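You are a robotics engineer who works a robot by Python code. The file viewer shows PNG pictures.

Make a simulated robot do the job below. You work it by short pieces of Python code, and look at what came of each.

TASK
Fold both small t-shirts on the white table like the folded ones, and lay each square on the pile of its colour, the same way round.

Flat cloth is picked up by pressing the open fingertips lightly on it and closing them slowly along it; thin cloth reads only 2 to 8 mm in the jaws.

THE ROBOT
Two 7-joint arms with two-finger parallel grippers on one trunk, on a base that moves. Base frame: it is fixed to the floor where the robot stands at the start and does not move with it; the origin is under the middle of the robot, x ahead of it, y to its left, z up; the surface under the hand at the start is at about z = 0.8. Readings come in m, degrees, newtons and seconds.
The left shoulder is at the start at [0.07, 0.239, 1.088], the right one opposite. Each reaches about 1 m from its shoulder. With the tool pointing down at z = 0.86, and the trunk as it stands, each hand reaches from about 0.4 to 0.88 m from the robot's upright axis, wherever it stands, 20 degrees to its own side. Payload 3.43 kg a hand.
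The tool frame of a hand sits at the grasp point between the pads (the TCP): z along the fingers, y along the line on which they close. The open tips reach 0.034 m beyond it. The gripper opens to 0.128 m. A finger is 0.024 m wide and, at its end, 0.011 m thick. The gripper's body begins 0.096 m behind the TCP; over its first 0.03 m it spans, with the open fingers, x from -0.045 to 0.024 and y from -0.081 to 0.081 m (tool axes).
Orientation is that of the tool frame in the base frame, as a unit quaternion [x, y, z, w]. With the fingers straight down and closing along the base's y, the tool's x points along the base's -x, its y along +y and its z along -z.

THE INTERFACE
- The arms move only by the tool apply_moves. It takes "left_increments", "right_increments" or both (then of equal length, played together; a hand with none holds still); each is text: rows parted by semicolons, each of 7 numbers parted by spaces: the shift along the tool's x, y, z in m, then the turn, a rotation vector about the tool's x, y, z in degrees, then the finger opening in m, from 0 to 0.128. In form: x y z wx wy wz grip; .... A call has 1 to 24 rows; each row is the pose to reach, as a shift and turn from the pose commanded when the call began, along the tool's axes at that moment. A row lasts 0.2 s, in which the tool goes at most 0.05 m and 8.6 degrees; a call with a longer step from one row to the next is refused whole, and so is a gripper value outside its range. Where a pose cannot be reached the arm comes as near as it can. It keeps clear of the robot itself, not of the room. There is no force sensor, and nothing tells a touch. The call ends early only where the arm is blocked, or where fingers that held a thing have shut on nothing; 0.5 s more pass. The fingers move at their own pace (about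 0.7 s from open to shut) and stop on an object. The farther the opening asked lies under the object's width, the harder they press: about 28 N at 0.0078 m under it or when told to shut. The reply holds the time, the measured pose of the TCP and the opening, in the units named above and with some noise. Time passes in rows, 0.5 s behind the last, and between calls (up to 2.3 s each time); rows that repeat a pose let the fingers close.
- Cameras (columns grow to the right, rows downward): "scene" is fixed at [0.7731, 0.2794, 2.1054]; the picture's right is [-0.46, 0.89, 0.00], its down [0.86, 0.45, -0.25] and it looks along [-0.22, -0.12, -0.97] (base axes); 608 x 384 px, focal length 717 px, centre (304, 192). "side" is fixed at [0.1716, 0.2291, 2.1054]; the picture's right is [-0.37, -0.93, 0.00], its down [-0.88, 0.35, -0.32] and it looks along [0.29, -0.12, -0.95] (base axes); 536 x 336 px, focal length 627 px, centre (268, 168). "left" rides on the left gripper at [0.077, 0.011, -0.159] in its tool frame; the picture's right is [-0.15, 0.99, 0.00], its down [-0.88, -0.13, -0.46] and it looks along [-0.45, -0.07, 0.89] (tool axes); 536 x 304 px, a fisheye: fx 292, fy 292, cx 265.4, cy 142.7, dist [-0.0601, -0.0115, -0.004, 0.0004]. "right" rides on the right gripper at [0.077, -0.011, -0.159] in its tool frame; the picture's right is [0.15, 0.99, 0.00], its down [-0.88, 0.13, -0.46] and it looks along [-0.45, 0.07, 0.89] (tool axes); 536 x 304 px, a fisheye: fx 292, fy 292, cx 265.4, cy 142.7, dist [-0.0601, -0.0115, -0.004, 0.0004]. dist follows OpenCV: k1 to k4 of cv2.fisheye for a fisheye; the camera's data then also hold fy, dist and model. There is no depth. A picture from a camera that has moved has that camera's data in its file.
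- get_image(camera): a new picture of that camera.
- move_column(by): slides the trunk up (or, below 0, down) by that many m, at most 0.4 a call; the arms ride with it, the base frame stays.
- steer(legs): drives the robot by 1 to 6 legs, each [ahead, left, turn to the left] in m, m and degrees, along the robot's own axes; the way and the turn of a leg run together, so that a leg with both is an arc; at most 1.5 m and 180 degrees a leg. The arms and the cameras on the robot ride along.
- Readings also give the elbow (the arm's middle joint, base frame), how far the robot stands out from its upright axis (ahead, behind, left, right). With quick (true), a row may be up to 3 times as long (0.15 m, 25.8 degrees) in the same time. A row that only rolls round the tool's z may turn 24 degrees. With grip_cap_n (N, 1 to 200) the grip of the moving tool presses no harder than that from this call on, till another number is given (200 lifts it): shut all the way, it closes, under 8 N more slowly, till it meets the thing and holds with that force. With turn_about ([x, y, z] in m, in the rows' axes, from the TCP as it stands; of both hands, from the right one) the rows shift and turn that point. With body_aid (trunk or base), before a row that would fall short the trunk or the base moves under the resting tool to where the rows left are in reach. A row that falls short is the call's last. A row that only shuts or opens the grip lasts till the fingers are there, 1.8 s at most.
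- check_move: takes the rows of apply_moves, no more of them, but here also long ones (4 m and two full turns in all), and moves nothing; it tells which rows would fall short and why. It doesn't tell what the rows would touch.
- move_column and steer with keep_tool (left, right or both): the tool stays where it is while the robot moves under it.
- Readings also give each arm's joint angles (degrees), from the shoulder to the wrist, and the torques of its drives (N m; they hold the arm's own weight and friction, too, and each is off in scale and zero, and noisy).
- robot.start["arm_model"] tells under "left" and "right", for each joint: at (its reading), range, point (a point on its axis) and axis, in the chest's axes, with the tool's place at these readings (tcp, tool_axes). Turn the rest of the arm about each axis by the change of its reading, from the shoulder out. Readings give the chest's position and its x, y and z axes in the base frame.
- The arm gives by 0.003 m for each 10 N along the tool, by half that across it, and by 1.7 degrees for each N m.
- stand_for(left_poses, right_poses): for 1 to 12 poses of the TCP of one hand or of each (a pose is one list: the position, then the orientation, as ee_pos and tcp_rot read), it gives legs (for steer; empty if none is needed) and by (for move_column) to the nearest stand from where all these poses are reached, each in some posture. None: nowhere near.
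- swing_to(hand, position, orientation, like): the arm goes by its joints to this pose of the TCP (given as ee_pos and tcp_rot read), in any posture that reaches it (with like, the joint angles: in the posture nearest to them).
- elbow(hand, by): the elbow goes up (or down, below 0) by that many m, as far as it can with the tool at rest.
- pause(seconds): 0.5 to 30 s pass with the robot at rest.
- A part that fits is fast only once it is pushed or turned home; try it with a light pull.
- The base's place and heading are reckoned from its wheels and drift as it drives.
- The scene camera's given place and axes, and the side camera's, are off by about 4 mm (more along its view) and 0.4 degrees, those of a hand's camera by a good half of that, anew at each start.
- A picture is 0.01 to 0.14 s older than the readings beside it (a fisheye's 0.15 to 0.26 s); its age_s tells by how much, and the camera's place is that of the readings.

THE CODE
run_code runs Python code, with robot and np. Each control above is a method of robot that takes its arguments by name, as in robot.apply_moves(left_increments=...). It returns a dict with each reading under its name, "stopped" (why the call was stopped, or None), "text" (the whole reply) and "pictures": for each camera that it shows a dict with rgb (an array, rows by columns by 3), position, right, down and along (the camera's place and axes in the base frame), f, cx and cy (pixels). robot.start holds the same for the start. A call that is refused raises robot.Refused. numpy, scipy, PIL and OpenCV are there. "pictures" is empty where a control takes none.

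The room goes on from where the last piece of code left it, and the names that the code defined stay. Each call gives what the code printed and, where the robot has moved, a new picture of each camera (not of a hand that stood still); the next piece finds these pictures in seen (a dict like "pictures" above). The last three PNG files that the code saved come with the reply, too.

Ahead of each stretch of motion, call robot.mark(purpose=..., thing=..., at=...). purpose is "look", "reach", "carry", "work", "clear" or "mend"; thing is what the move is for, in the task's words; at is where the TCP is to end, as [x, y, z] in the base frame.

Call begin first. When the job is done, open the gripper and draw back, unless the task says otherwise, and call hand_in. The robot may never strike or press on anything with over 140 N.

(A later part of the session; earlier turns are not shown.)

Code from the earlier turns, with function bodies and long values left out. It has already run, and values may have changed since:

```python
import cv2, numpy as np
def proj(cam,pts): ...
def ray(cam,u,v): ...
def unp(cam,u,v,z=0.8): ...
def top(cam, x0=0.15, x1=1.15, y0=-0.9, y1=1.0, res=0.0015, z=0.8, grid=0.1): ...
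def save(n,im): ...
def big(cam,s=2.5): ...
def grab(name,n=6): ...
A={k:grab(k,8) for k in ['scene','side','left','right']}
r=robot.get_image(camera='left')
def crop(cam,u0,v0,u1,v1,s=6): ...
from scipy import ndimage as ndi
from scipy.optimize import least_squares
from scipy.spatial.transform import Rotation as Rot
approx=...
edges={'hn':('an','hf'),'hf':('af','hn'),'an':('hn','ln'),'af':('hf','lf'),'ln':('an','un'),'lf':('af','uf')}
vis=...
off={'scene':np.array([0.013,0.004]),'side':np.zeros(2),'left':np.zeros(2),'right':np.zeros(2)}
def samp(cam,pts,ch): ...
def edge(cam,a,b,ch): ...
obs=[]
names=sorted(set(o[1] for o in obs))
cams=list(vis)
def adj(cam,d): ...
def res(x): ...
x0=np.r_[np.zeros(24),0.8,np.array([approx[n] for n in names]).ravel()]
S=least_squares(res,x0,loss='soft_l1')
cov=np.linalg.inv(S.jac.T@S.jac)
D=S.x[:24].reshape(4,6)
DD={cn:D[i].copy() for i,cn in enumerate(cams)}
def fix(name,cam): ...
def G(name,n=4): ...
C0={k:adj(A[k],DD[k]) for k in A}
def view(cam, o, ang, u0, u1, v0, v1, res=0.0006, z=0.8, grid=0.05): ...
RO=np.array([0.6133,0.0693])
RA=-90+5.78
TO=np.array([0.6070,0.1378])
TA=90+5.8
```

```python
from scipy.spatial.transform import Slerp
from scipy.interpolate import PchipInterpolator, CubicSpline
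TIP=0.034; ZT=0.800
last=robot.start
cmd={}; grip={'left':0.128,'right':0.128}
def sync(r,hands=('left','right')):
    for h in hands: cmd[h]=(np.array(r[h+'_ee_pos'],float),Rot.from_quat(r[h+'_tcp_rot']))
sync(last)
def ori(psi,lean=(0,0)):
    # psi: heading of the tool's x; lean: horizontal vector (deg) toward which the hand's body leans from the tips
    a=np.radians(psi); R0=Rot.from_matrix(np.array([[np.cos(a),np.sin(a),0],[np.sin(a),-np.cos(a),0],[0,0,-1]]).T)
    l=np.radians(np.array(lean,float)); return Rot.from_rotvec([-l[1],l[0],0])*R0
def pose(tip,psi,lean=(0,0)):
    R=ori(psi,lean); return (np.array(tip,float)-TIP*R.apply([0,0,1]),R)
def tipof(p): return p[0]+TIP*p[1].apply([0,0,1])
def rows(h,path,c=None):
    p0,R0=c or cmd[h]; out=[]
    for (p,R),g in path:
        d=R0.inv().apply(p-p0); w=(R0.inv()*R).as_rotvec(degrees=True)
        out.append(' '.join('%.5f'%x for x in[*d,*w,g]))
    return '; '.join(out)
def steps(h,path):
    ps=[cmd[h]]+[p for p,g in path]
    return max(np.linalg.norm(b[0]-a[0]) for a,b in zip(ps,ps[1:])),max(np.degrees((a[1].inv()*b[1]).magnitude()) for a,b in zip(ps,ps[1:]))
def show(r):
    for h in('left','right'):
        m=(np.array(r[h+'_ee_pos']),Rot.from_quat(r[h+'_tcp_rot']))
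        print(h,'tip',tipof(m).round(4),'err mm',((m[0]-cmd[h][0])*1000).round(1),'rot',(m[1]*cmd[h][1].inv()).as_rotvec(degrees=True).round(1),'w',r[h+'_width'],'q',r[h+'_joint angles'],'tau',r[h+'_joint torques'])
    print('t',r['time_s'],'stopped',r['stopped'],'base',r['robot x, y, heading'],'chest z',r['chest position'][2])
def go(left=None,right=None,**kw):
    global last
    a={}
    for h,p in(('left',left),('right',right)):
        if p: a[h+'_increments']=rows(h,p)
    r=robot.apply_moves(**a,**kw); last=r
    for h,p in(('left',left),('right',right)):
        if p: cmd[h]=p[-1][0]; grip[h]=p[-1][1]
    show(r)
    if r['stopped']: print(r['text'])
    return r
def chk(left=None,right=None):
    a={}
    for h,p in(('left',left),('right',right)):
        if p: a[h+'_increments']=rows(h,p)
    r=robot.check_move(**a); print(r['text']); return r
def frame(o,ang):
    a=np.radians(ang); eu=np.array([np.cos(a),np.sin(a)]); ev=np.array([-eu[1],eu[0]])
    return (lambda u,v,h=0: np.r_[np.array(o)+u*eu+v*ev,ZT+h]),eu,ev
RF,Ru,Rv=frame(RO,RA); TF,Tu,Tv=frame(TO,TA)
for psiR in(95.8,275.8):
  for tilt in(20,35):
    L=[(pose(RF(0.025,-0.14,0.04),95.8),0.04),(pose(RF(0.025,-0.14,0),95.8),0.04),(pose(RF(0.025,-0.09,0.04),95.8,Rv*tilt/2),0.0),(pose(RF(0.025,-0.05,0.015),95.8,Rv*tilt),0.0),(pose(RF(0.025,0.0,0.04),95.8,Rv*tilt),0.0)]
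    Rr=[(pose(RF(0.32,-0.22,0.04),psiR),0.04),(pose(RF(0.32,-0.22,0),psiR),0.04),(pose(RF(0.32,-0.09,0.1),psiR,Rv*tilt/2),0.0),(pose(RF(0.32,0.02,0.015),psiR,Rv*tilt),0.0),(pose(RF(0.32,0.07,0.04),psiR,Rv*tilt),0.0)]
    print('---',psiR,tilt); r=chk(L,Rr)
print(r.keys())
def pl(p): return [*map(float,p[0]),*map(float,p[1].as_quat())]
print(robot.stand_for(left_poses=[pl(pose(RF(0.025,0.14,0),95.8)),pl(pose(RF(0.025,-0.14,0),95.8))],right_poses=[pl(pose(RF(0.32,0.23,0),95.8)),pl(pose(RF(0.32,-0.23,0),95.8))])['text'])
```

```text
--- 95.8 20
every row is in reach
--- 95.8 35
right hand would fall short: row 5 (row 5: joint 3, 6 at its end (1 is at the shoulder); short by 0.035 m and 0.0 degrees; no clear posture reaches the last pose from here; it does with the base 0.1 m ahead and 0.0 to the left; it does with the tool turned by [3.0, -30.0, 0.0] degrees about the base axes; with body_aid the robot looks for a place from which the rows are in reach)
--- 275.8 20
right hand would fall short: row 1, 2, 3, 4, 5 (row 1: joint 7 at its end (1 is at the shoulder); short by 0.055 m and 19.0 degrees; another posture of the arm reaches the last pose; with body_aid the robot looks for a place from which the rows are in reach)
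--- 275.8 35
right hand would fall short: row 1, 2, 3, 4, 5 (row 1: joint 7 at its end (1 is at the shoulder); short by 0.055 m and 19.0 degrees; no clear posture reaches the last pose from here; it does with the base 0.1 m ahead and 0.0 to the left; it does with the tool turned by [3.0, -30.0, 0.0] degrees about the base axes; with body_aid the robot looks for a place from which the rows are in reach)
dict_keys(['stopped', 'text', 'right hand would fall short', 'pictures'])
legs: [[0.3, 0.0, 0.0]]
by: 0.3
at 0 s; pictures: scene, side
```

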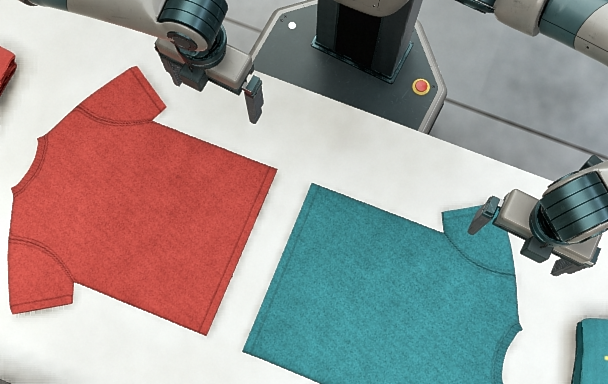

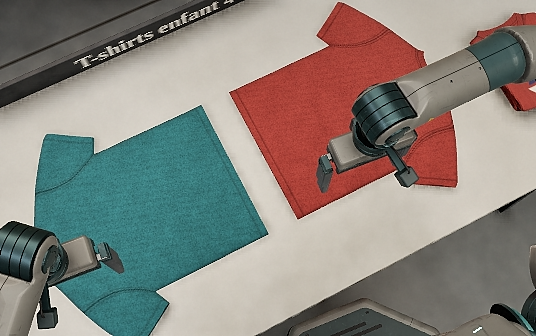

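```python
AM=robot.start['arm_model']
def fk(h,q):
    m=AM[h]; Rm=np.eye(3); t=np.zeros(3); pts=[]; axs=[]
    for i in range(7):
        p=Rm@np.array(m['point'][i])+t; a=Rm@np.array(m['axis'][i]); a/=np.linalg.norm(a); pts.append(p); axs.append(a)
        Q=Rot.from_rotvec(a*np.radians(q[i]-m['at'][i])).as_matrix(); Rm=Q@Rm; t=Q@(t-p)+p
    return Rm@np.array(m['tcp'])+t, Rm@np.array(m['tool_axes']).T, np.array(pts), np.array(axs)
def ik(h,P,stand,q0,margin=4,it=80):
    # stand: x,y,heading,chest z
    Rb=Rot.from_euler('z',stand[2],degrees=True); p=Rb.inv().apply(P[0]-np.array([stand[0]+0.005,stand[1],stand[3]])); Rt=(Rb.inv()*P[1]).as_matrix()
    rg=np.array(AM[h]['range']); lo=rg[:,0]+margin; hi=rg[:,1]-margin; lo[3]=15
    q=np.clip(np.array(q0,float),lo,hi); mid=(lo+hi)/2; half=(hi-lo)/2
    for k in range(it):
        t,Rm,pts,axs=fk(h,q); e=np.r_[p-t,0.3*Rot.from_matrix(Rt@Rm.T).as_rotvec()]
        J=np.vstack([np.cross(axs,t-pts).T,0.3*axs.T]); act=np.ones(7,bool)
        for _ in range(3):
            Ja=J*act; Jp=Ja.T@np.linalg.inv(Ja@Ja.T+1e-4*np.eye(6)); dq=np.degrees(Jp@e)
            if k<it-15: dq+=(np.eye(7)-Jp@Ja)@(-6*((q-mid)/half)**5*act)
            bad=((q<=lo+1e-6)&(dq<0))|((q>=hi-1e-6)&(dq>0))
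            if not bad.any(): break
            act&=~bad
        dq*=min(1,12/max(np.abs(dq).max(),1e-9)); q=np.clip(q+dq,lo,hi)
    t,Rm,pts,axs=fk(h,q)
    err=np.linalg.norm(np.r_[p-t,0.3*Rot.from_matrix(Rt@Rm.T).as_rotvec()])
    return q,err,Rb.apply(pts)+np.array([stand[0]+0.005,stand[1],stand[3]])
def seq(h,Ps,stand,q0=None,pr=True):
    q=np.array(last[h+'_joint angles']) if q0 is None else q0; es=[]
    for n,P_ in Ps:
        q,e,pts=ik(h,P_,stand,q); es.append(e)
        if pr: print('  ',h,n,'err %.3f'%e,q.round(0),'elb',pts[3].round(2))
    return np.array(es)
Lseq=[('n0',pose(RF(0.025,-0.14),95.8)),('n1',pose(RF(0.025,-0.0,0.03),95.8,Rv*25)),('f0',pose(RF(0.025,0.14),95.8)),('f1',pose(RF(0.025,0.0,0.03),95.8,-Rv*25)),('h0',pose(RF(0.02,-0.06),185.8,-Rv*20)),('h1',pose(RF(0.42,-0.06),185.8,-Rv*20))]
Rseq=[('n0',pose(RF(0.32,-0.22),95.8)),('n1',pose(RF(0.32,0.07,0.03),95.8,Rv*25)),('f0',pose(RF(0.32,0.22),95.8)),('f1',pose(RF(0.32,-0.07,0.03),95.8,-Rv*25)),('h0',pose(RF(0.02,0.06),185.8,Rv*5)),('h1',pose(RF(0.42,0.06),185.8,Rv*5))]
for bx in(0,0.06,0.11):
  for cz in(1.087,1.2,1.3):
    st=(bx,-0.08 if bx else 0,5.8 if bx else 0,cz); print(st,seq('left',Lseq,st,pr=False).round(3),seq('right',Rseq,st,pr=False).round(3))
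seq('left',Lseq,(0.11,-0.08,5.8,1.2));seq('right',Rseq,(0.11,-0.08,5.8,1.2))
save('a.png',big(C0['side'],2.8))
```

```text
(0, 0, 0, 1.087) [0.    0.    0.    0.    0.    0.137] [0.    0.    0.021 0.    0.    0.   ]
(0, 0, 0, 1.2) [0.    0.    0.    0.    0.    0.143] [0.    0.    0.029 0.    0.    0.   ]
(0, 0, 0, 1.3) [0.    0.    0.    0.    0.    0.148] [0.    0.018 0.047 0.    0.    0.   ]
(0.06, -0.08, 5.8, 1.087) [0.  0.  0.  0.  0.  0.1] [0.047 0.    0.    0.019 0.    0.   ]
(0.06, -0.08, 5.8, 1.2) [0.    0.    0.    0.    0.    0.098] [0.025 0.    0.    0.    0.    0.   ]
(0.06, -0.08, 5.8, 1.3) [0.  0.  0.  0.  0.  0.1] [0. 0. 0. 0. 0. 0.]
(0.11, -0.08, 5.8, 1.087) [0.    0.    0.    0.    0.    0.094] [0.085 0.    0.    0.059 0.    0.   ]
(0.11, -0.08, 5.8, 1.2) [0.    0.    0.    0.    0.    0.103] [0.061 0.    0.    0.04  0.    0.   ]
(0.11, -0.08, 5.8, 1.3) [0.    0.    0.    0.    0.    0.063] [0.011 0.    0.    0.    0.    0.   ]
   left n0 err 0.000 [  81.   25. -106.  134.   70.  -81.   21.] elb [0.53 0.36 1.13]
   left n1 err 0.000 [ 82.  22. -98.  89. 106. -89. -24.] elb [0.55 0.33 1.14]
   left f0 err 0.000 [ 80.  20. -95.  83.  82. -81. -27.] elb [0.55 0.32 1.13]
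   left f1 err 0.000 [  83.   26. -106.  130.   49.  -88.   19.] elb [0.53 0.36 1.14]
   left h0 err 0.000 [  75.   27. -103.  135.   48.  -93.  111.] elb [0.52 0.37 1.09]
   left h1 err 0.103 [  59.  -19.  -86.   82.   43. -107.  103.] elb [0.51 0.03 1.  ]
   right n0 err 0.061 [  68.   50.  -97.  140. -110.   86.    1.] elb [ 0.51 -0.59  1.09]
   right n1 err 0.000 [  87.   31. -105.   77.  -71.   91.  -46.] elb [ 0.61 -0.47  1.17]
   right f0 err 0.000 [ 82.  27. -97.  67. -92.  78. -50.] elb [ 0.61 -0.44  1.14]
   right f1 err 0.040 [  70.   51.  -95.  140. -135.   88.    1.] elb [ 0.51 -0.6   1.1 ]
   right h0 err 0.000 [  83.    4. -101.   80.  -90.   79. -103.] elb [ 0.63 -0.26  1.14]
   right h1 err 0.000 [  81.   51.  -98.   99.  -94.   80. -131.] elb [ 0.53 -0.59  1.15]
at 0 s; pictures: a.png
```

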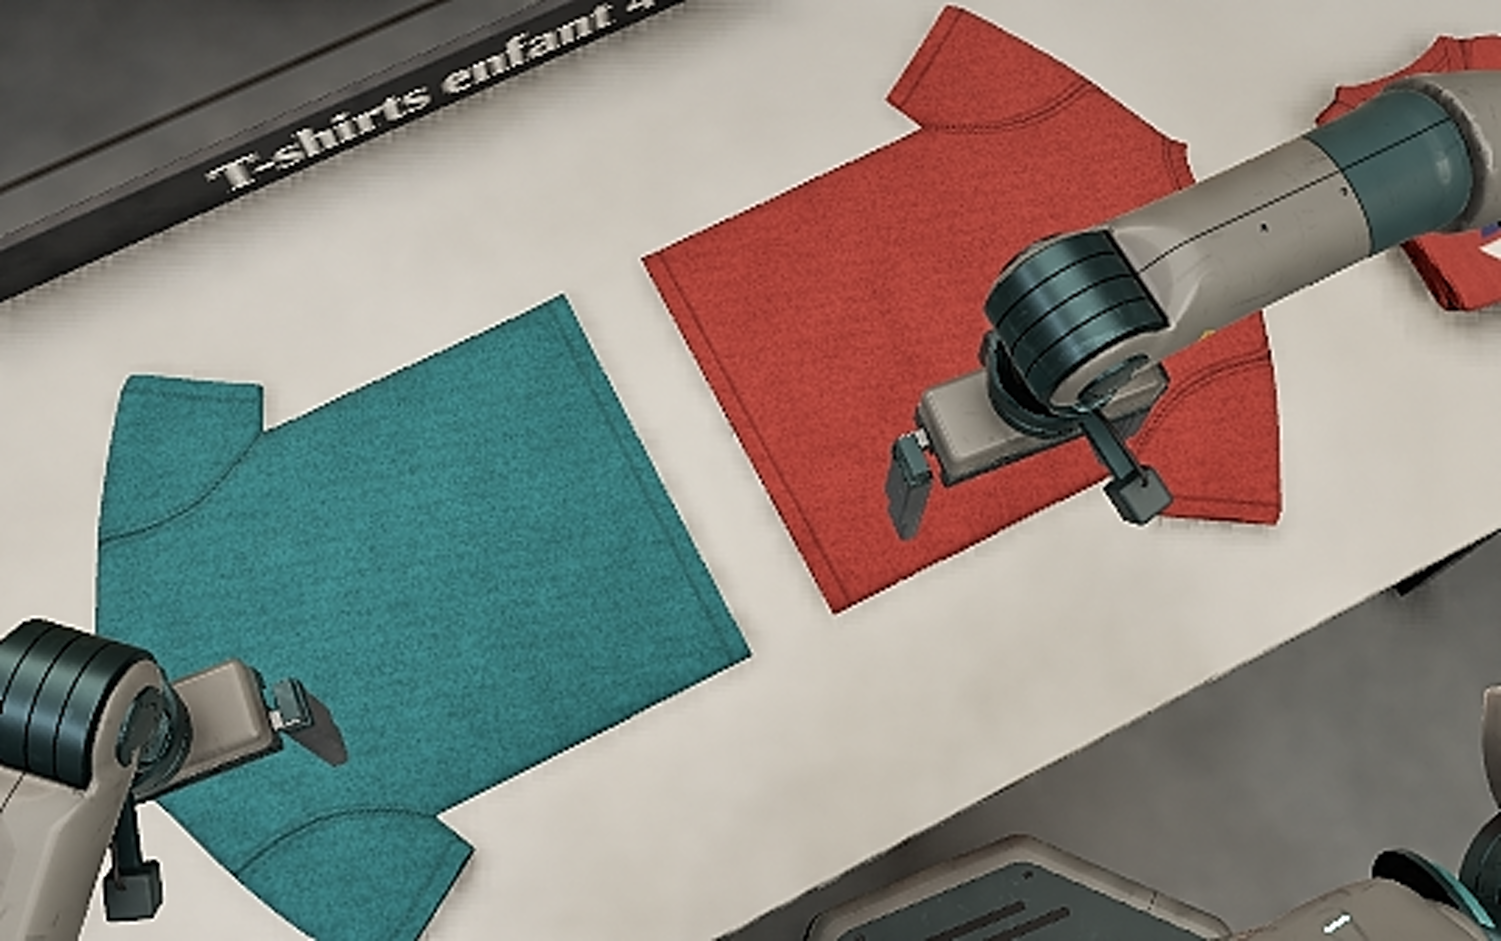

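```python
import time,itertools
t0=time.time()
def bestik(h,P_,st,q0):
    q,e,pts=ik(h,P_,st,q0,it=45)
    return q,e
def seqe(h,Ps,st):
    q=np.array({'left':[82,25,-100,110,80,-85,0],'right':[85,30,-100,110,-80,85,-30]}[h],float); es=[]
    for n,P_ in Ps:
        q,e=bestik(h,P_,st,q); es.append(e)
    return np.array(es)
for by in(-0.14,-0.2,-0.26):
 for bx in(0.04,0.08):
  for cz in(1.2,1.3):
   for hd in(5.8,-8):
    st=(bx,by,hd,cz); print(st,seqe('left',Lseq,st).round(3),seqe('right',Rseq,st).round(3))
print(time.time()-t0)
```

```text
(0.04, -0.14, 5.8, 1.2) [0. 0. 0. 0. 0. 0.] [0. 0. 0. 0. 0. 0.]
(0.04, -0.14, -8, 1.2) [0. 0. 0. 0. 0. 0.] [0.    0.009 0.037 0.    0.066 0.   ]
(0.04, -0.14, 5.8, 1.3) [0.    0.    0.    0.    0.    0.002] [0.    0.    0.009 0.    0.    0.   ]
(0.04, -0.14, -8, 1.3) [0. 0. 0. 0. 0. 0.] [0.    0.026 0.055 0.    0.069 0.   ]
(0.08, -0.14, 5.8, 1.2) [0. 0. 0. 0. 0. 0.] [0.027 0.    0.    0.003 0.    0.   ]
(0.08, -0.14, -8, 1.2) [0.007 0.    0.    0.    0.012 0.   ] [0.    0.    0.006 0.    0.049 0.   ]
(0.08, -0.14, 5.8, 1.3) [0. 0. 0. 0. 0. 0.] [0. 0. 0. 0. 0. 0.]
(0.08, -0.14, -8, 1.3) [0. 0. 0. 0. 0. 0.] [0.    0.    0.025 0.    0.051 0.   ]
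(0.04, -0.2, 5.8, 1.2) [0. 0. 0. 0. 0. 0.] [0.    0.    0.001 0.    0.007 0.   ]
(0.04, -0.2, -8, 1.2) [0. 0. 0. 0. 0. 0.] [0.    0.02  0.048 0.    0.121 0.   ]
(0.04, -0.2, 5.8, 1.3) [0. 0. 0. 0. 0. 0.] [0.    0.    0.02  0.    0.024 0.   ]
(0.04, -0.2, -8, 1.3) [0. 0. 0. 0. 0. 0.] [0.    0.037 0.066 0.    0.13  0.   ]
(0.08, -0.2, 5.8, 1.2) [0. 0. 0. 0. 0. 0.] [0.007 0.    0.    0.    0.    0.   ]
(0.08, -0.2, -8, 1.2) [0.011 0.    0.    0.    0.016 0.   ] [0.    0.    0.018 0.    0.087 0.   ]
(0.08, -0.2, 5.8, 1.3) [0. 0. 0. 0. 0. 0.] [0.    0.    0.    0.    0.005 0.   ]
(0.08, -0.2, -8, 1.3) [0. 0. 0. 0. 0. 0.] [0.    0.008 0.036 0.    0.123 0.   ]
(0.04, -0.26, 5.8, 1.2) [0. 0. 0. 0. 0. 0.] [0.    0.    0.016 0.    0.055 0.   ]
(0.04, -0.26, -8, 1.2) [0. 0. 0. 0. 0. 0.] [0.    0.036 0.064 0.    0.184 0.   ]
(0.04, -0.26, 5.8, 1.3) [0. 0. 0. 0. 0. 0.] [0.    0.006 0.034 0.    0.069 0.   ]
(0.04, -0.26, -8, 1.3) [0. 0. 0. 0. 0. 0.] [0.    0.052 0.081 0.    0.191 0.   ]
(0.08, -0.26, 5.8, 1.2) [0. 0. 0. 0. 0. 0.] [0.    0.    0.    0.    0.043 0.   ]
(0.08, -0.26, -8, 1.2) [0.006 0.    0.    0.    0.01  0.   ] [0.    0.036 0.044 0.    0.156 0.   ]
(0.08, -0.26, 5.8, 1.3) [0. 0. 0. 0. 0. 0.] [0.    0.    0.005 0.    0.055 0.   ]
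(0.08, -0.26, -8, 1.3) [0. 0. 0. 0. 0. 0.] [0.    0.035 0.055 0.    0.186 0.   ]
2.9576833248138428
at 0 s; pictures: none, as the robot has not moved
```

```python
def mark(p,t,at): robot.mark(purpose=p,thing=t,at=[float(x) for x in at])
mark('reach','red t-shirt',RF(0.32,-0.225,TIP))
r=robot.steer(legs=[[0.062,-0.155,5.9]]); print(r['text'])
r=robot.move_column(by=0.17,keep_tool='both'); print(r['text']); last=r; sync(r)
```

```text
time_s: 2.2
left_ee_pos: [0.4585, 0.3656, 1.0376]
left_tcp_rot: [-0.051, 0.999, -0.002, 0.0]
left_width: 0.128
left_joint angles: [147.8, 75.3, -126.3, 114.9, 110.4, -102.6, 37.6]
left_joint torques: [10.84, -17.25, 8.46, -2.38, 0.06, 0.09, 0.09]
left_elbow: [0.162, 0.509, 1.191]
right_ee_pos: [0.5105, -0.1558, 1.056]
right_tcp_rot: [-0.049, 0.999, -0.001, -0.001]
right_width: 0.128
right_joint angles: [110.0, 23.8, -78.6, 117.4, -64.6, 98.2, -82.6]
right_joint torques: [15.43, 0.37, 10.76, -3.35, -0.03, 0.0, -0.02]
right_elbow: [0.553, -0.487, 1.232]
trunk travel left (down, up): [-0.568, 0.372]
robot x, y, heading: [0.0674, -0.1507, 5.8]
stands out: [0.53, 0.3, 0.73, 0.45]
chest position: [0.0719, -0.1479, 1.0874]
chest axes: [[0.9951, 0.0986, -0.0031], [-0.0986, 0.9951, -0.0019], [0.0029, 0.0022, 1.0]]
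time_s: 5.4
left_ee_pos: [0.4588, 0.3656, 1.0372]
left_tcp_rot: [-0.051, 0.999, -0.001, 0.0]
left_width: 0.128
left_joint angles: [132.7, 80.7, -134.8, 122.3, 93.9, -84.4, 39.0]
left_joint torques: [10.57, -14.07, 9.14, -0.45, -0.02, -0.12, -0.09]
left_elbow: [0.156, 0.52, 1.306]
right_ee_pos: [0.511, -0.1565, 1.0551]
right_tcp_rot: [-0.049, 0.999, -0.001, -0.002]
right_width: 0.128
right_joint angles: [94.9, 24.5, -89.8, 126.2, -85.1, 89.2, -78.3]
right_joint torques: [16.41, 0.26, 11.91, 0.11, 0.1, -0.03, 0.03]
right_elbow: [0.576, -0.489, 1.295]
trunk travel left (down, up): [-0.738, 0.202]
robot x, y, heading: [0.0674, -0.1506, 5.8]
stands out: [0.54, 0.3, 0.74, 0.45]
chest position: [0.0726, -0.1479, 1.2596]
chest axes: [[0.9951, 0.0986, -0.0033], [-0.0986, 0.9951, -0.0015], [0.0031, 0.0018, 1.0]]
at 5 s; pictures: scene, right, left, side
```

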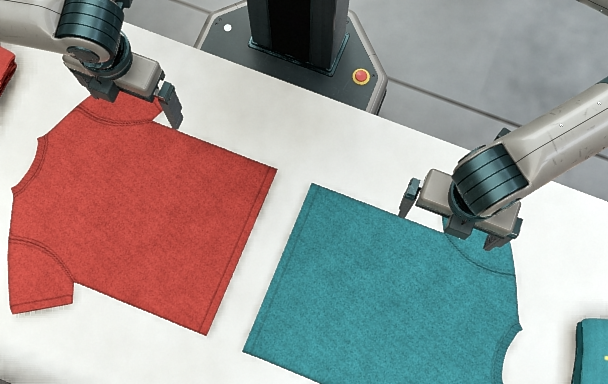

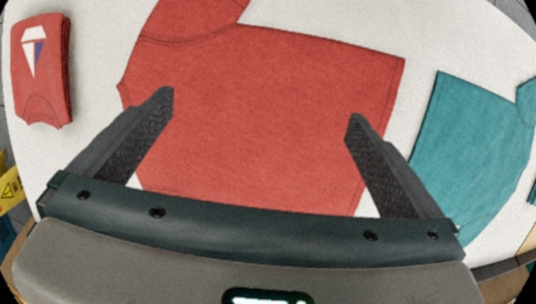

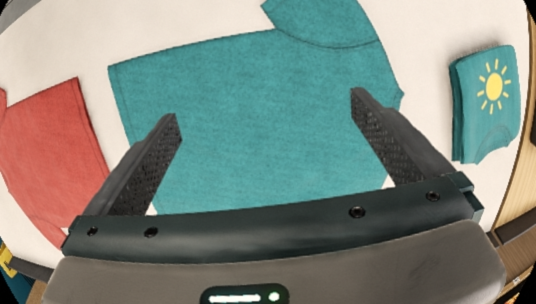

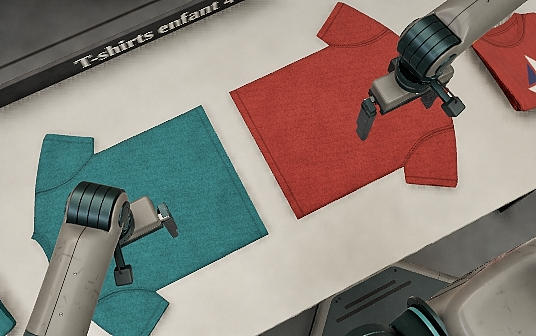

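```python
def camR(c): return np.array([c['right'],c['down'],c['along']]).T
HC={h:(camR(A[h]).T@DD[h][:3],camR(A[h]).T@DD[h][3:]) for h in('left','right')}
def fix(name,cam):
    if name in('scene','side'): return adj(cam,DD[name])
    Rm=camR(cam); return adj(cam,np.r_[Rm@HC[name][0],Rm@HC[name][1]])
B={k:G(k,8) for k in cams}
W={n:q for n,q in zip(names,S.x[25:].reshape(-1,2))}
def corner(cam,p,o=np.zeros(2)):
    g=lambda n:(W[n] if n in W else np.array(approx[n]))+o
    ch=1 if p[0]=='R' else 0
    L=[edge(cam,g(p),g(p[0]+q),ch) for q in edges[p[1:]]]
    s=np.linalg.solve(np.stack([L[0][1],-L[1][1]],1),L[1][0]-L[0][0]); return L[0][0]+s[0]*L[0][1]
for cn,l in{'left':['Rhn','Thn','Tan','Tln'],'right':['Rhn','Ran','Thn']}.items():
    for p in l: print(cn,p,((corner(B[cn],p)-W[p])*1000).round(1))
save('a.png',np.hstack([view(c,(0,0),0,0.42,0.79,-0.72,-0.42,0.0006,z=0.825) for c in[B['right'],B['side'],C0['side']]]))
save('b.png',np.hstack([view(c,(0,0),0,0.35,0.72,0.62,0.92,0.0006,z=0.825) for c in[B['left'],C0['left'],B['side']]]))
save('c.png',np.hstack([crop(B['right'],0,0,90,140,7),crop(B['left'],435,35,536,175,7)]))
```

```text
left Rhn [0.3 3.5]
left Thn [ 0.3 -0.6]
left Tan [ 0.8 -0.6]
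left Tln [4.6 1.7]
right Rhn [-0.6  1.1]
right Ran [-1.6 -0.4]
right Thn [-0.4 -0.3]
at 5 s; pictures: a.png, b.png, c.png
```

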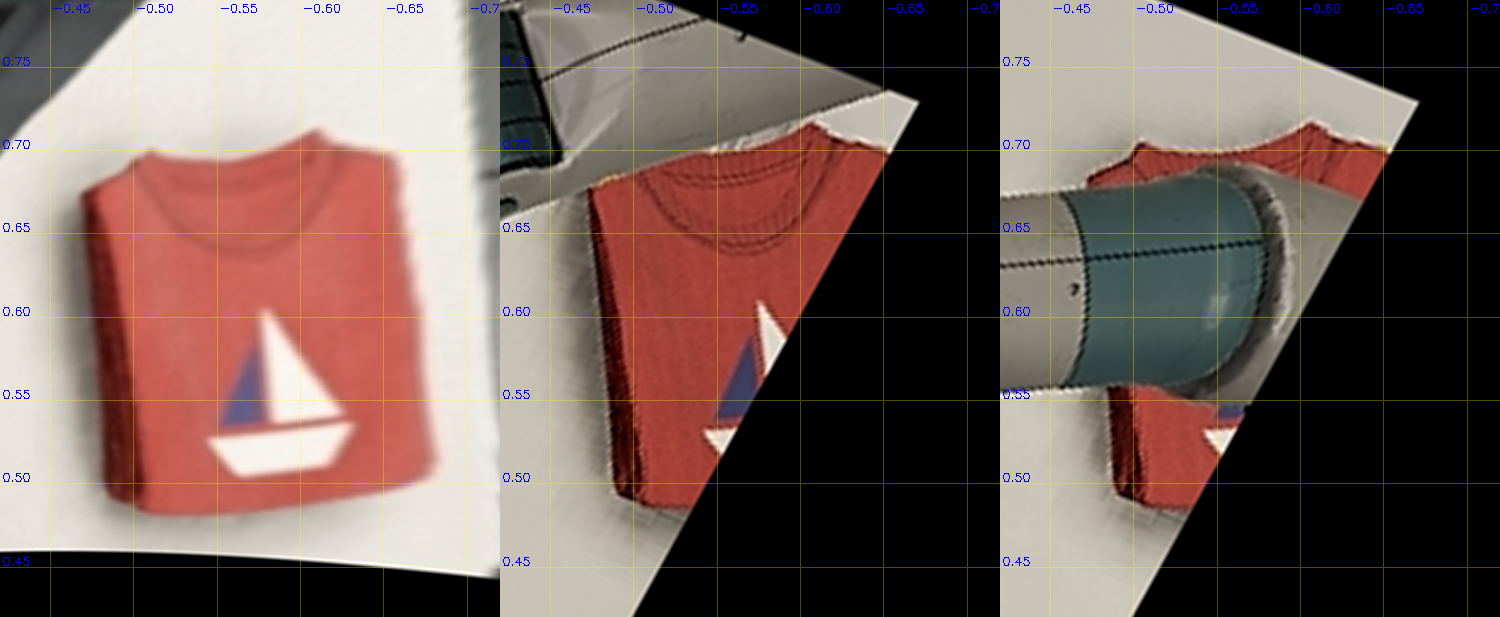

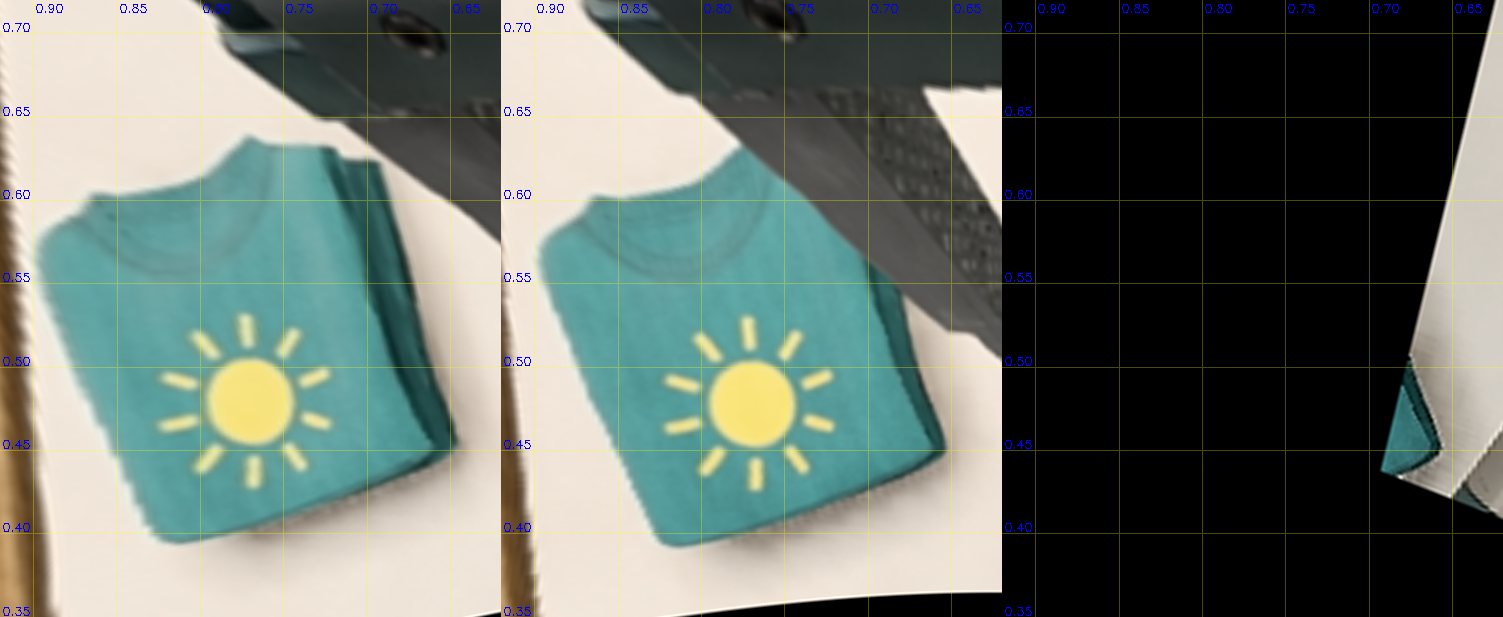

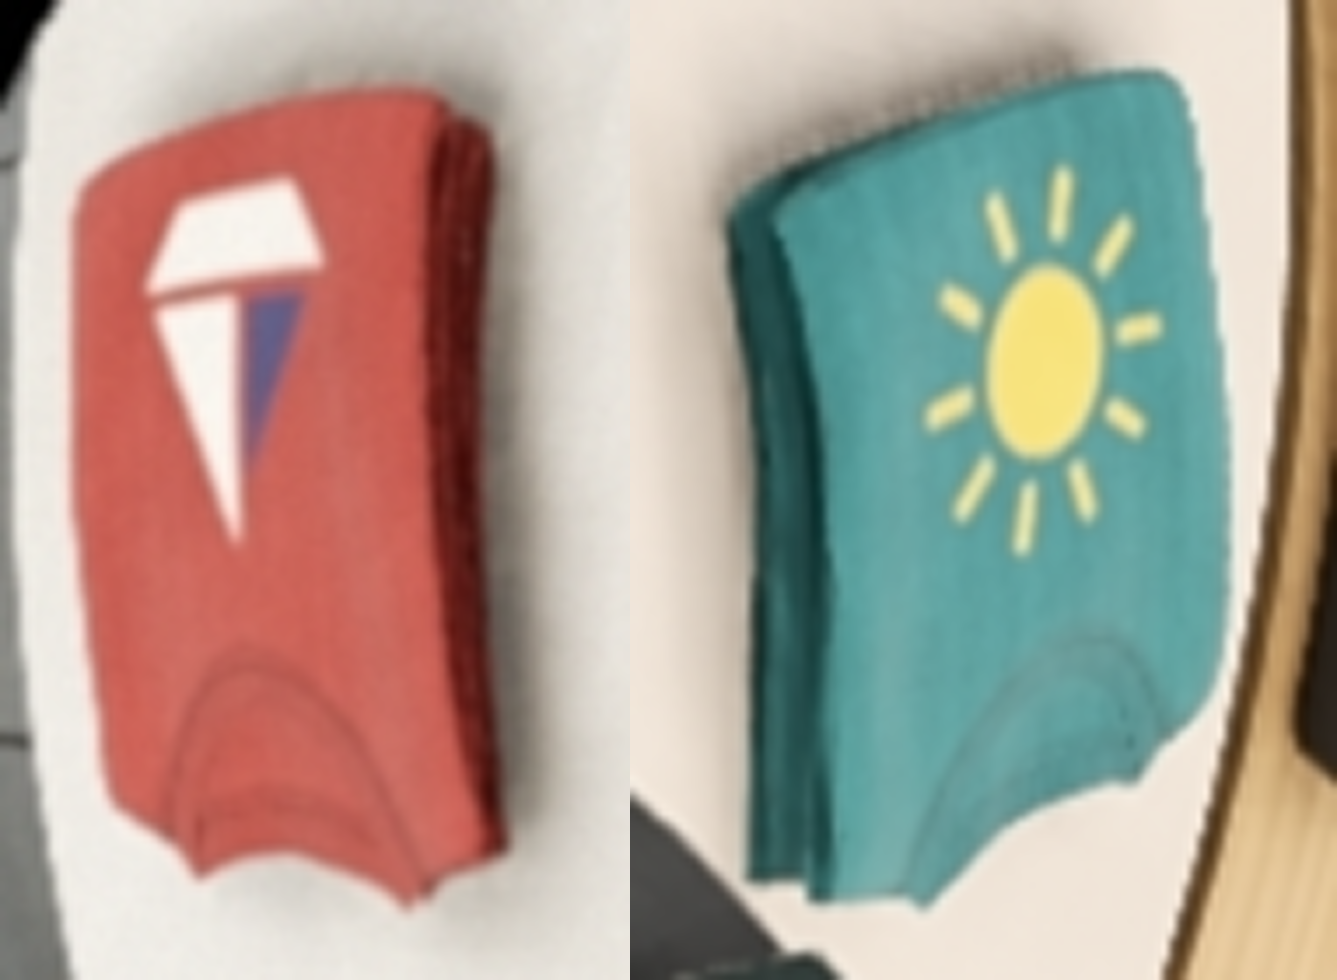

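```python
st={}  # planned state per hand: tip(3), psi, lean(2), grip
def state_of(h):
    p,R=cmd[h]; z=R.apply([0,0,1]); ax=np.cross([0,0,-1.],z); s=np.linalg.norm(ax); ang=np.arctan2(s,-z[2])
    rv=ax/max(s,1e-9)*ang; R0=Rot.from_rotvec(-rv)*R; x=R0.apply([1,0,0])
    return np.r_[tipof(cmd[h]),np.degrees(np.arctan2(x[1],x[0]))%360,np.degrees(rv[1]),-np.degrees(rv[0]),grip[h]]
def K(tip,psi,lean=(0,0),g=0.): return np.r_[tip,psi,lean,g].astype(float)
def ease(n,a=0.25,b=0.25):
    t=np.linspace(0,1,2001); v=np.ones_like(t)
    if a>0: v=np.minimum(v,np.sin(np.clip(t/a,0,1)*np.pi/2))
    if b>0: v=np.minimum(v,np.sin(np.clip((1-t)/b,0,1)*np.pi/2))
    s=np.cumsum(v); s=(s-s[0])/(s[-1]-s[0]); return np.interp(np.arange(1,n+1)/n,t,s)
def topath(X): return [(pose(x[:3],x[3],x[4:6]),float(np.clip(x[6],0,0.128))) for x in X]
def spl(h,keys,ts,n,a=0.25,b=0.25,start=None):
    k0=state_of(h) if start is None else np.array(start); k0[3]+=360*np.round((keys[0][3]-k0[3])/360)
    f=PchipInterpolator(np.r_[0,ts],np.array([k0]+list(keys)),axis=0)
    return topath(f(ease(n,a,b)*ts[-1]))
W0=0.04
Lp=spl('left',[K(RF(0.0,-0.143,0.10),110,g=W0),K(RF(0.02,-0.143,0.025),95.8,g=W0)],[0.75,1],16)
Rp=spl('right',[K(RF(0.31,-0.21,0.10),110,g=W0),K(RF(0.32,-0.22,0.025),95.8,g=W0)],[0.75,1],16)
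print(steps('left',Lp),steps('right',Rp)); r=chk(Lp,Rp)
if 'every row' in r['text']:
    mark('reach','red t-shirt',RF(0.32,-0.22,TIP)); go(Lp,Rp)
```

```text
(np.float64(0.043075944931526104), np.float64(8.930031016868108)) (np.float64(0.02234673921534663), np.float64(8.897159247768885))
every row is in reach
Traceback (most recent call last):
  File "code10", line 23, in <module>
    mark('reach','red t-shirt',RF(0.32,-0.22,TIP)); go(Lp,Rp)
                                                    ~~^^^^^^^
  File "code5", line 36, in go
    r=robot.apply_moves(**a,**kw); last=r
Refused: row 4 steps farther than a row can; nothing moved
at 5 s; pictures: scene, side
```

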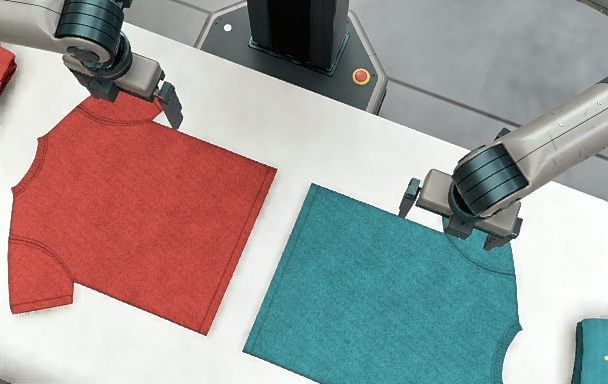

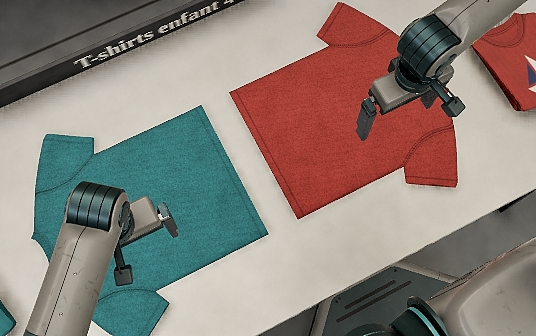

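```python
Lp=spl('left',[K(RF(0.0,-0.143,0.10),110,g=W0),K(RF(0.02,-0.143,0.025),95.8,g=W0)],[0.75,1],18)
Rp=spl('right',[K(RF(0.31,-0.21,0.10),110,g=W0),K(RF(0.32,-0.22,0.025),95.8,g=W0)],[0.75,1],18)
print(steps('left',Lp),steps('right',Rp)); r=chk(Lp,Rp)
if 'every row' in r['text']:
    mark('reach','red t-shirt',RF(0.32,-0.22,TIP)); go(Lp,Rp)
    B={k:G(k,4) for k in ('left','right')}
    save('a.png',np.vstack([big(B['left'],2.2),big(B['right'],2.2)]))
    save('b.png',np.hstack([view(B['left'],RO,RA,-0.06,0.12,-0.25,-0.05,0.0003,grid=0.02),view(B['right'],RO,RA,0.2,0.38,-0.3,-0.1,0.0003,grid=0.02)]))
```

```text
(np.float64(0.037758327596194456), np.float64(7.895674130302154)) (np.float64(0.019933837091332632), np.float64(7.867279111947066))
every row is in reach
left tip [0.4718 0.033  0.8267] err mm [-1.2 -1.9  1.7] rot [-0.2 -0.   0. ] w 0.0398 q [92.8, 31.4, -124.4, 129.9, 69.1, -63.6, 12.9] tau [19.08, -0.22, 6.87, 1.49, -0.07, -0.01, -0.04]
right tip [ 0.4265 -0.2718  0.8262] err mm [-0.3 -0.7  1.2] rot [ 0.1 -0.4  0.1] w 0.0399 q [71.7, 39.3, -104.7, 141.9, -120.1, 85.7, 15.4] tau [12.58, 1.33, 8.54, 5.34, -0.02, 0.0, 0.04]
t 10.3 stopped None base [0.0674, -0.1506, 5.8] chest z 1.2574
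at 10 s; pictures: scene, right, left, side, a.png, b.png
```

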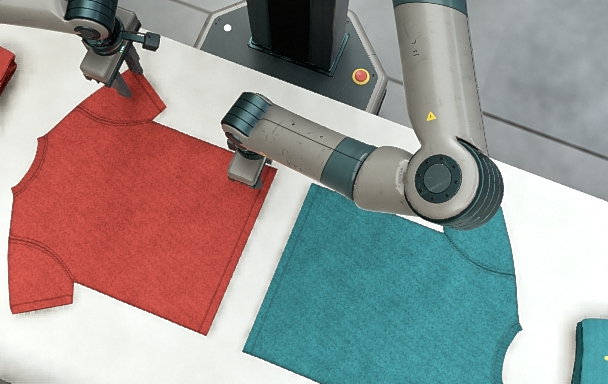

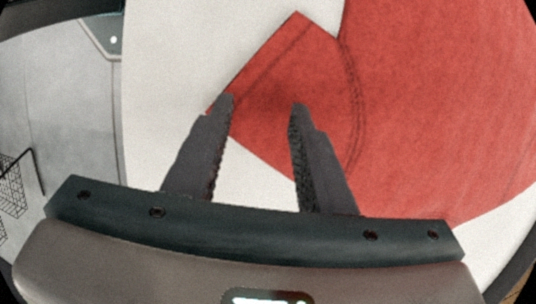

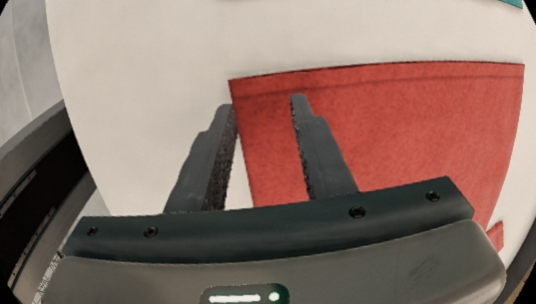

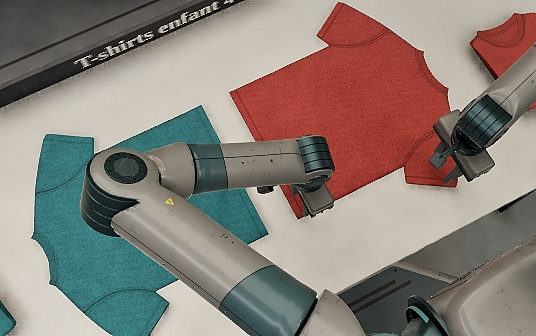

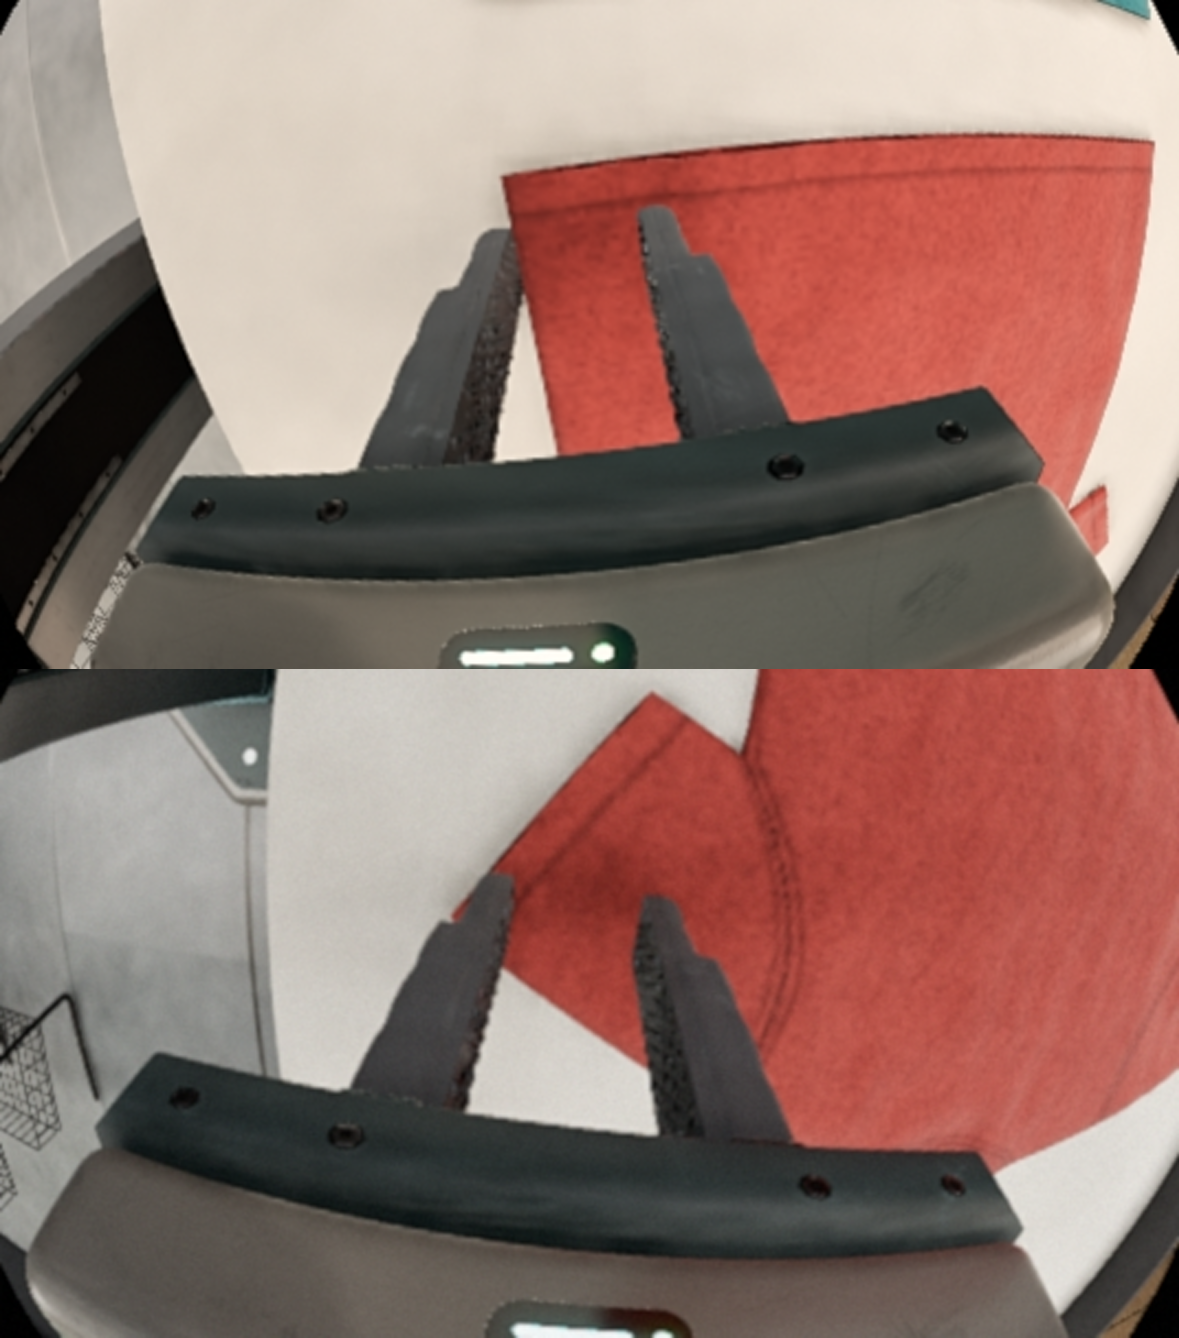

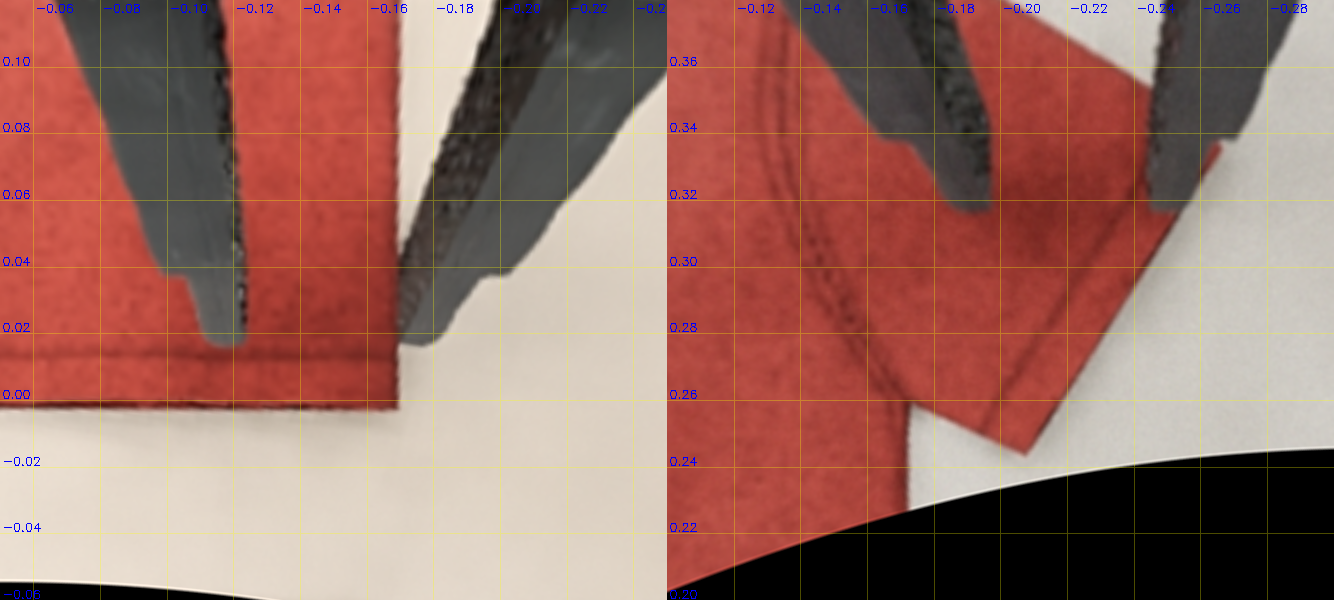

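```python
print('basket',[unp(B['right'],u,v,z).round(2) for (u,v,z) in[(20,200,0),(44,195,0.25),(30,148,0.25),(20,200,0.2)]])
raw={k:grab(k,6) for k in('left','right')}
V=[(cn,A[cn],0) for cn in cams]; OB=[(cams.index(cn),p,uv) for cn,p,uv in obs]
for cn,l in{'left':['Rhn','Rhf'],'right':['Ran','Rln']}.items():
    V.append((cn,raw[cn],1))
    for p in l:
        c=corner(raw[cn],p); print(cn,p,((c-W[p])*1000).round(1)); OB.append((len(V)-1,p,proj(raw[cn],[c[0],c[1],0.8])))
def res2(x):
    D=x[:24].reshape(4,6); z=x[24]; dr=x[25:28]; Q=x[28:].reshape(-1,2); r=[]; C=[]
    for cn,c,moved in V:
        Rm=camR(c); d=D[cams.index(cn)]; C.append(adj(c,np.r_[Rm@d[:3],Rm@d[3:]]))
    for i,p,uv in OB:
        q=Q[names.index(p)]
        if V[i][2]: q=q+dr[:2]+dr[2]*np.array([-q[1],q[0]])
        r+=list((proj(C[i],[q[0],q[1],z])-uv)/0.6)
    for i,cn in enumerate(cams):
        s=1 if i<2 else 0.55
        r+=list(D[i,:3]/(0.003*s))+list(D[i,3:]/(np.radians(0.3)*s))
    r+=list(dr/np.array([0.002,0.002,0.002]))
    return np.array(r)
S2=least_squares(res2,np.r_[np.zeros(24),0.8,0,0,0,S.x[25:]],loss='soft_l1'); cov=np.linalg.inv(S2.jac.T@S2.jac)
print('z',S2.x[24],np.sqrt(cov[24,24]),'drift',S2.x[25:28].round(4)); print(S2.x[:24].reshape(4,6).round(4)); print((S2.x[28:]-S.x[25:]).reshape(-1,2).round(4).T); print(res2(S2.x)[:2*len(OB)].round(1))
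```

```text
basket [array([-1.  , -1.56,  0.  ]), array([-0.41, -1.09,  0.25]), array([-0.44, -0.85,  0.25]), array([-0.72, -1.29,  0.2 ])]
left Rhn [-3.7  2.8]
left Rhf [-5.4  1.9]
right Ran [-7.2  4.9]
right Rln [-3.7  4.9]
z 0.8016089156482813 0.0017667999579524963 drift [-0.0023  0.0016 -0.0004]
[[-0.0002 -0.0017  0.0024  0.009   0.0018  0.004 ]
 [-0.0002 -0.0005  0.0001  0.0006 -0.0014 -0.0012]
 [ 0.0007 -0.0002 -0.0007 -0.0002  0.0022  0.0014]
 [ 0.0021  0.0008  0.0004  0.0006  0.0015 -0.0014]]
[[-0.0015 -0.0024 -0.0012 -0.0001 -0.0016  0.0005 -0.0003 -0.0001 -0.0009
  -0.0002 -0.0004  0.    ]
 [ 0.0021  0.0034  0.0013  0.0021  0.002   0.0033  0.0012  0.0015  0.0015
   0.002   0.0011  0.0016]]
[ 0.1  0.4 -0.3 -0.4  1.3 -0.9 -0.2 -0.1  0.2  0.9  0.1  0.3 -0.6  0.
 -0.1 -0.1  0.1 -0.1 -0.2 -0.2 -0.3 -0.6  0.   0.1 -0.2  0.2  0.5  0.2
  0.3 -0.4 -0.2  0.  -0.7 -0.3  0.   0.   0.6  1.   0.   0.  -2.3  0.1
  1.  -1.2 -0.5  0.4  2.   0.6  0.1 -0.1  0.2 -1.9 -0.1  1.2  0.1  0.1
  0.8 -0.6 -1.4 -0.2 -0.2 -0.   0.6 -0.3  1.   0.5 -0.7  0. ]
at 10 s; pictures: none, as the robot has not moved
```

```python
def meas(h,n=8):
    ps=[]
    for i in range(n):
        c=robot.get_image(camera=h)['pictures'][h]
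        Rt=camR(c)@CT[h][1].T; ps.append(c['position']-Rt@CT[h][0]+TIP*Rt[:,2])
    return np.mean(ps,0),np.std(ps,0)
CT={}
for h in('left','right'):
    c=robot.start['pictures'][h]; Rt=Rot.from_quat(robot.start[h+'_tcp_rot']).as_matrix()
    CT[h]=(Rt.T@(c['position']-np.array(robot.start[h+'_ee_pos'])),Rt.T@camR(c)); print(CT[h][0],meas(h),tipof(cmd[h]))
Lp=spl('left',[K(RF(0.02,-0.143,-0.001),95.8,g=W0)],[1],5,0.2,0.7)
Rp=spl('right',[K(RF(0.317,-0.221,-0.001),95.8,g=W0)],[1],5,0.2,0.7)
r=go(Lp,Rp)
for h in('left','right'): print(meas(h),tipof(cmd[h]))
def hands(s=4,n=3,box=(170,40,370,190)):
    B={k:G(k,n) for k in ('left','right')}
    save('a.png',np.hstack([crop(B['left'],*box,s),crop(B['right'],*box,s)])); return B
B=hands()
```

```text
[ 0.07627528  0.01211968 -0.15824944] (array([0.47115483, 0.03440791, 0.82687066]), array([1.11022302e-16, 6.93889390e-18, 0.00000000e+00])) [0.4730412  0.03500029 0.825     ]
[ 0.0755965 -0.0112509 -0.1593491] (array([ 0.4276707 , -0.27062856,  0.82629737]), array([0.00000000e+00, 0.00000000e+00, 2.22044605e-16])) [ 0.42664538 -0.27122908  0.825     ]
left tip [0.4721 0.0332 0.8025] err mm [-1.  -1.8  3.5] rot [-0.1 -0.1  0. ] w 0.0399 q [90.5, 30.6, -126.0, 128.0, 66.2, -62.2, 13.4] tau [18.75, -0.66, 5.82, 2.09, -0.07, 0.06, -0.09]
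right tip [ 0.425  -0.269   0.8026] err mm [-0.5 -0.8  3.6] rot [ 0.2 -0.3  0.2] w 0.0399 q [69.1, 38.7, -106.0, 139.7, -123.3, 84.7, 14.6] tau [11.34, 1.22, 6.99, 4.02, -0.05, -0.37, 0.01]
t 11.6 stopped None base [0.0674, -0.1506, 5.8] chest z 1.2573
(array([0.47134209, 0.03447002, 0.80263156]), array([5.55111512e-17, 0.00000000e+00, 2.22044605e-16])) [0.4730412  0.03500029 0.799     ]
(array([ 0.4262352 , -0.26792134,  0.80281364]), array([5.55111512e-17, 5.55111512e-17, 1.11022302e-16])) [ 0.42534834 -0.26834504  0.799     ]
at 12 s; pictures: scene, right, left, side, a.png
```

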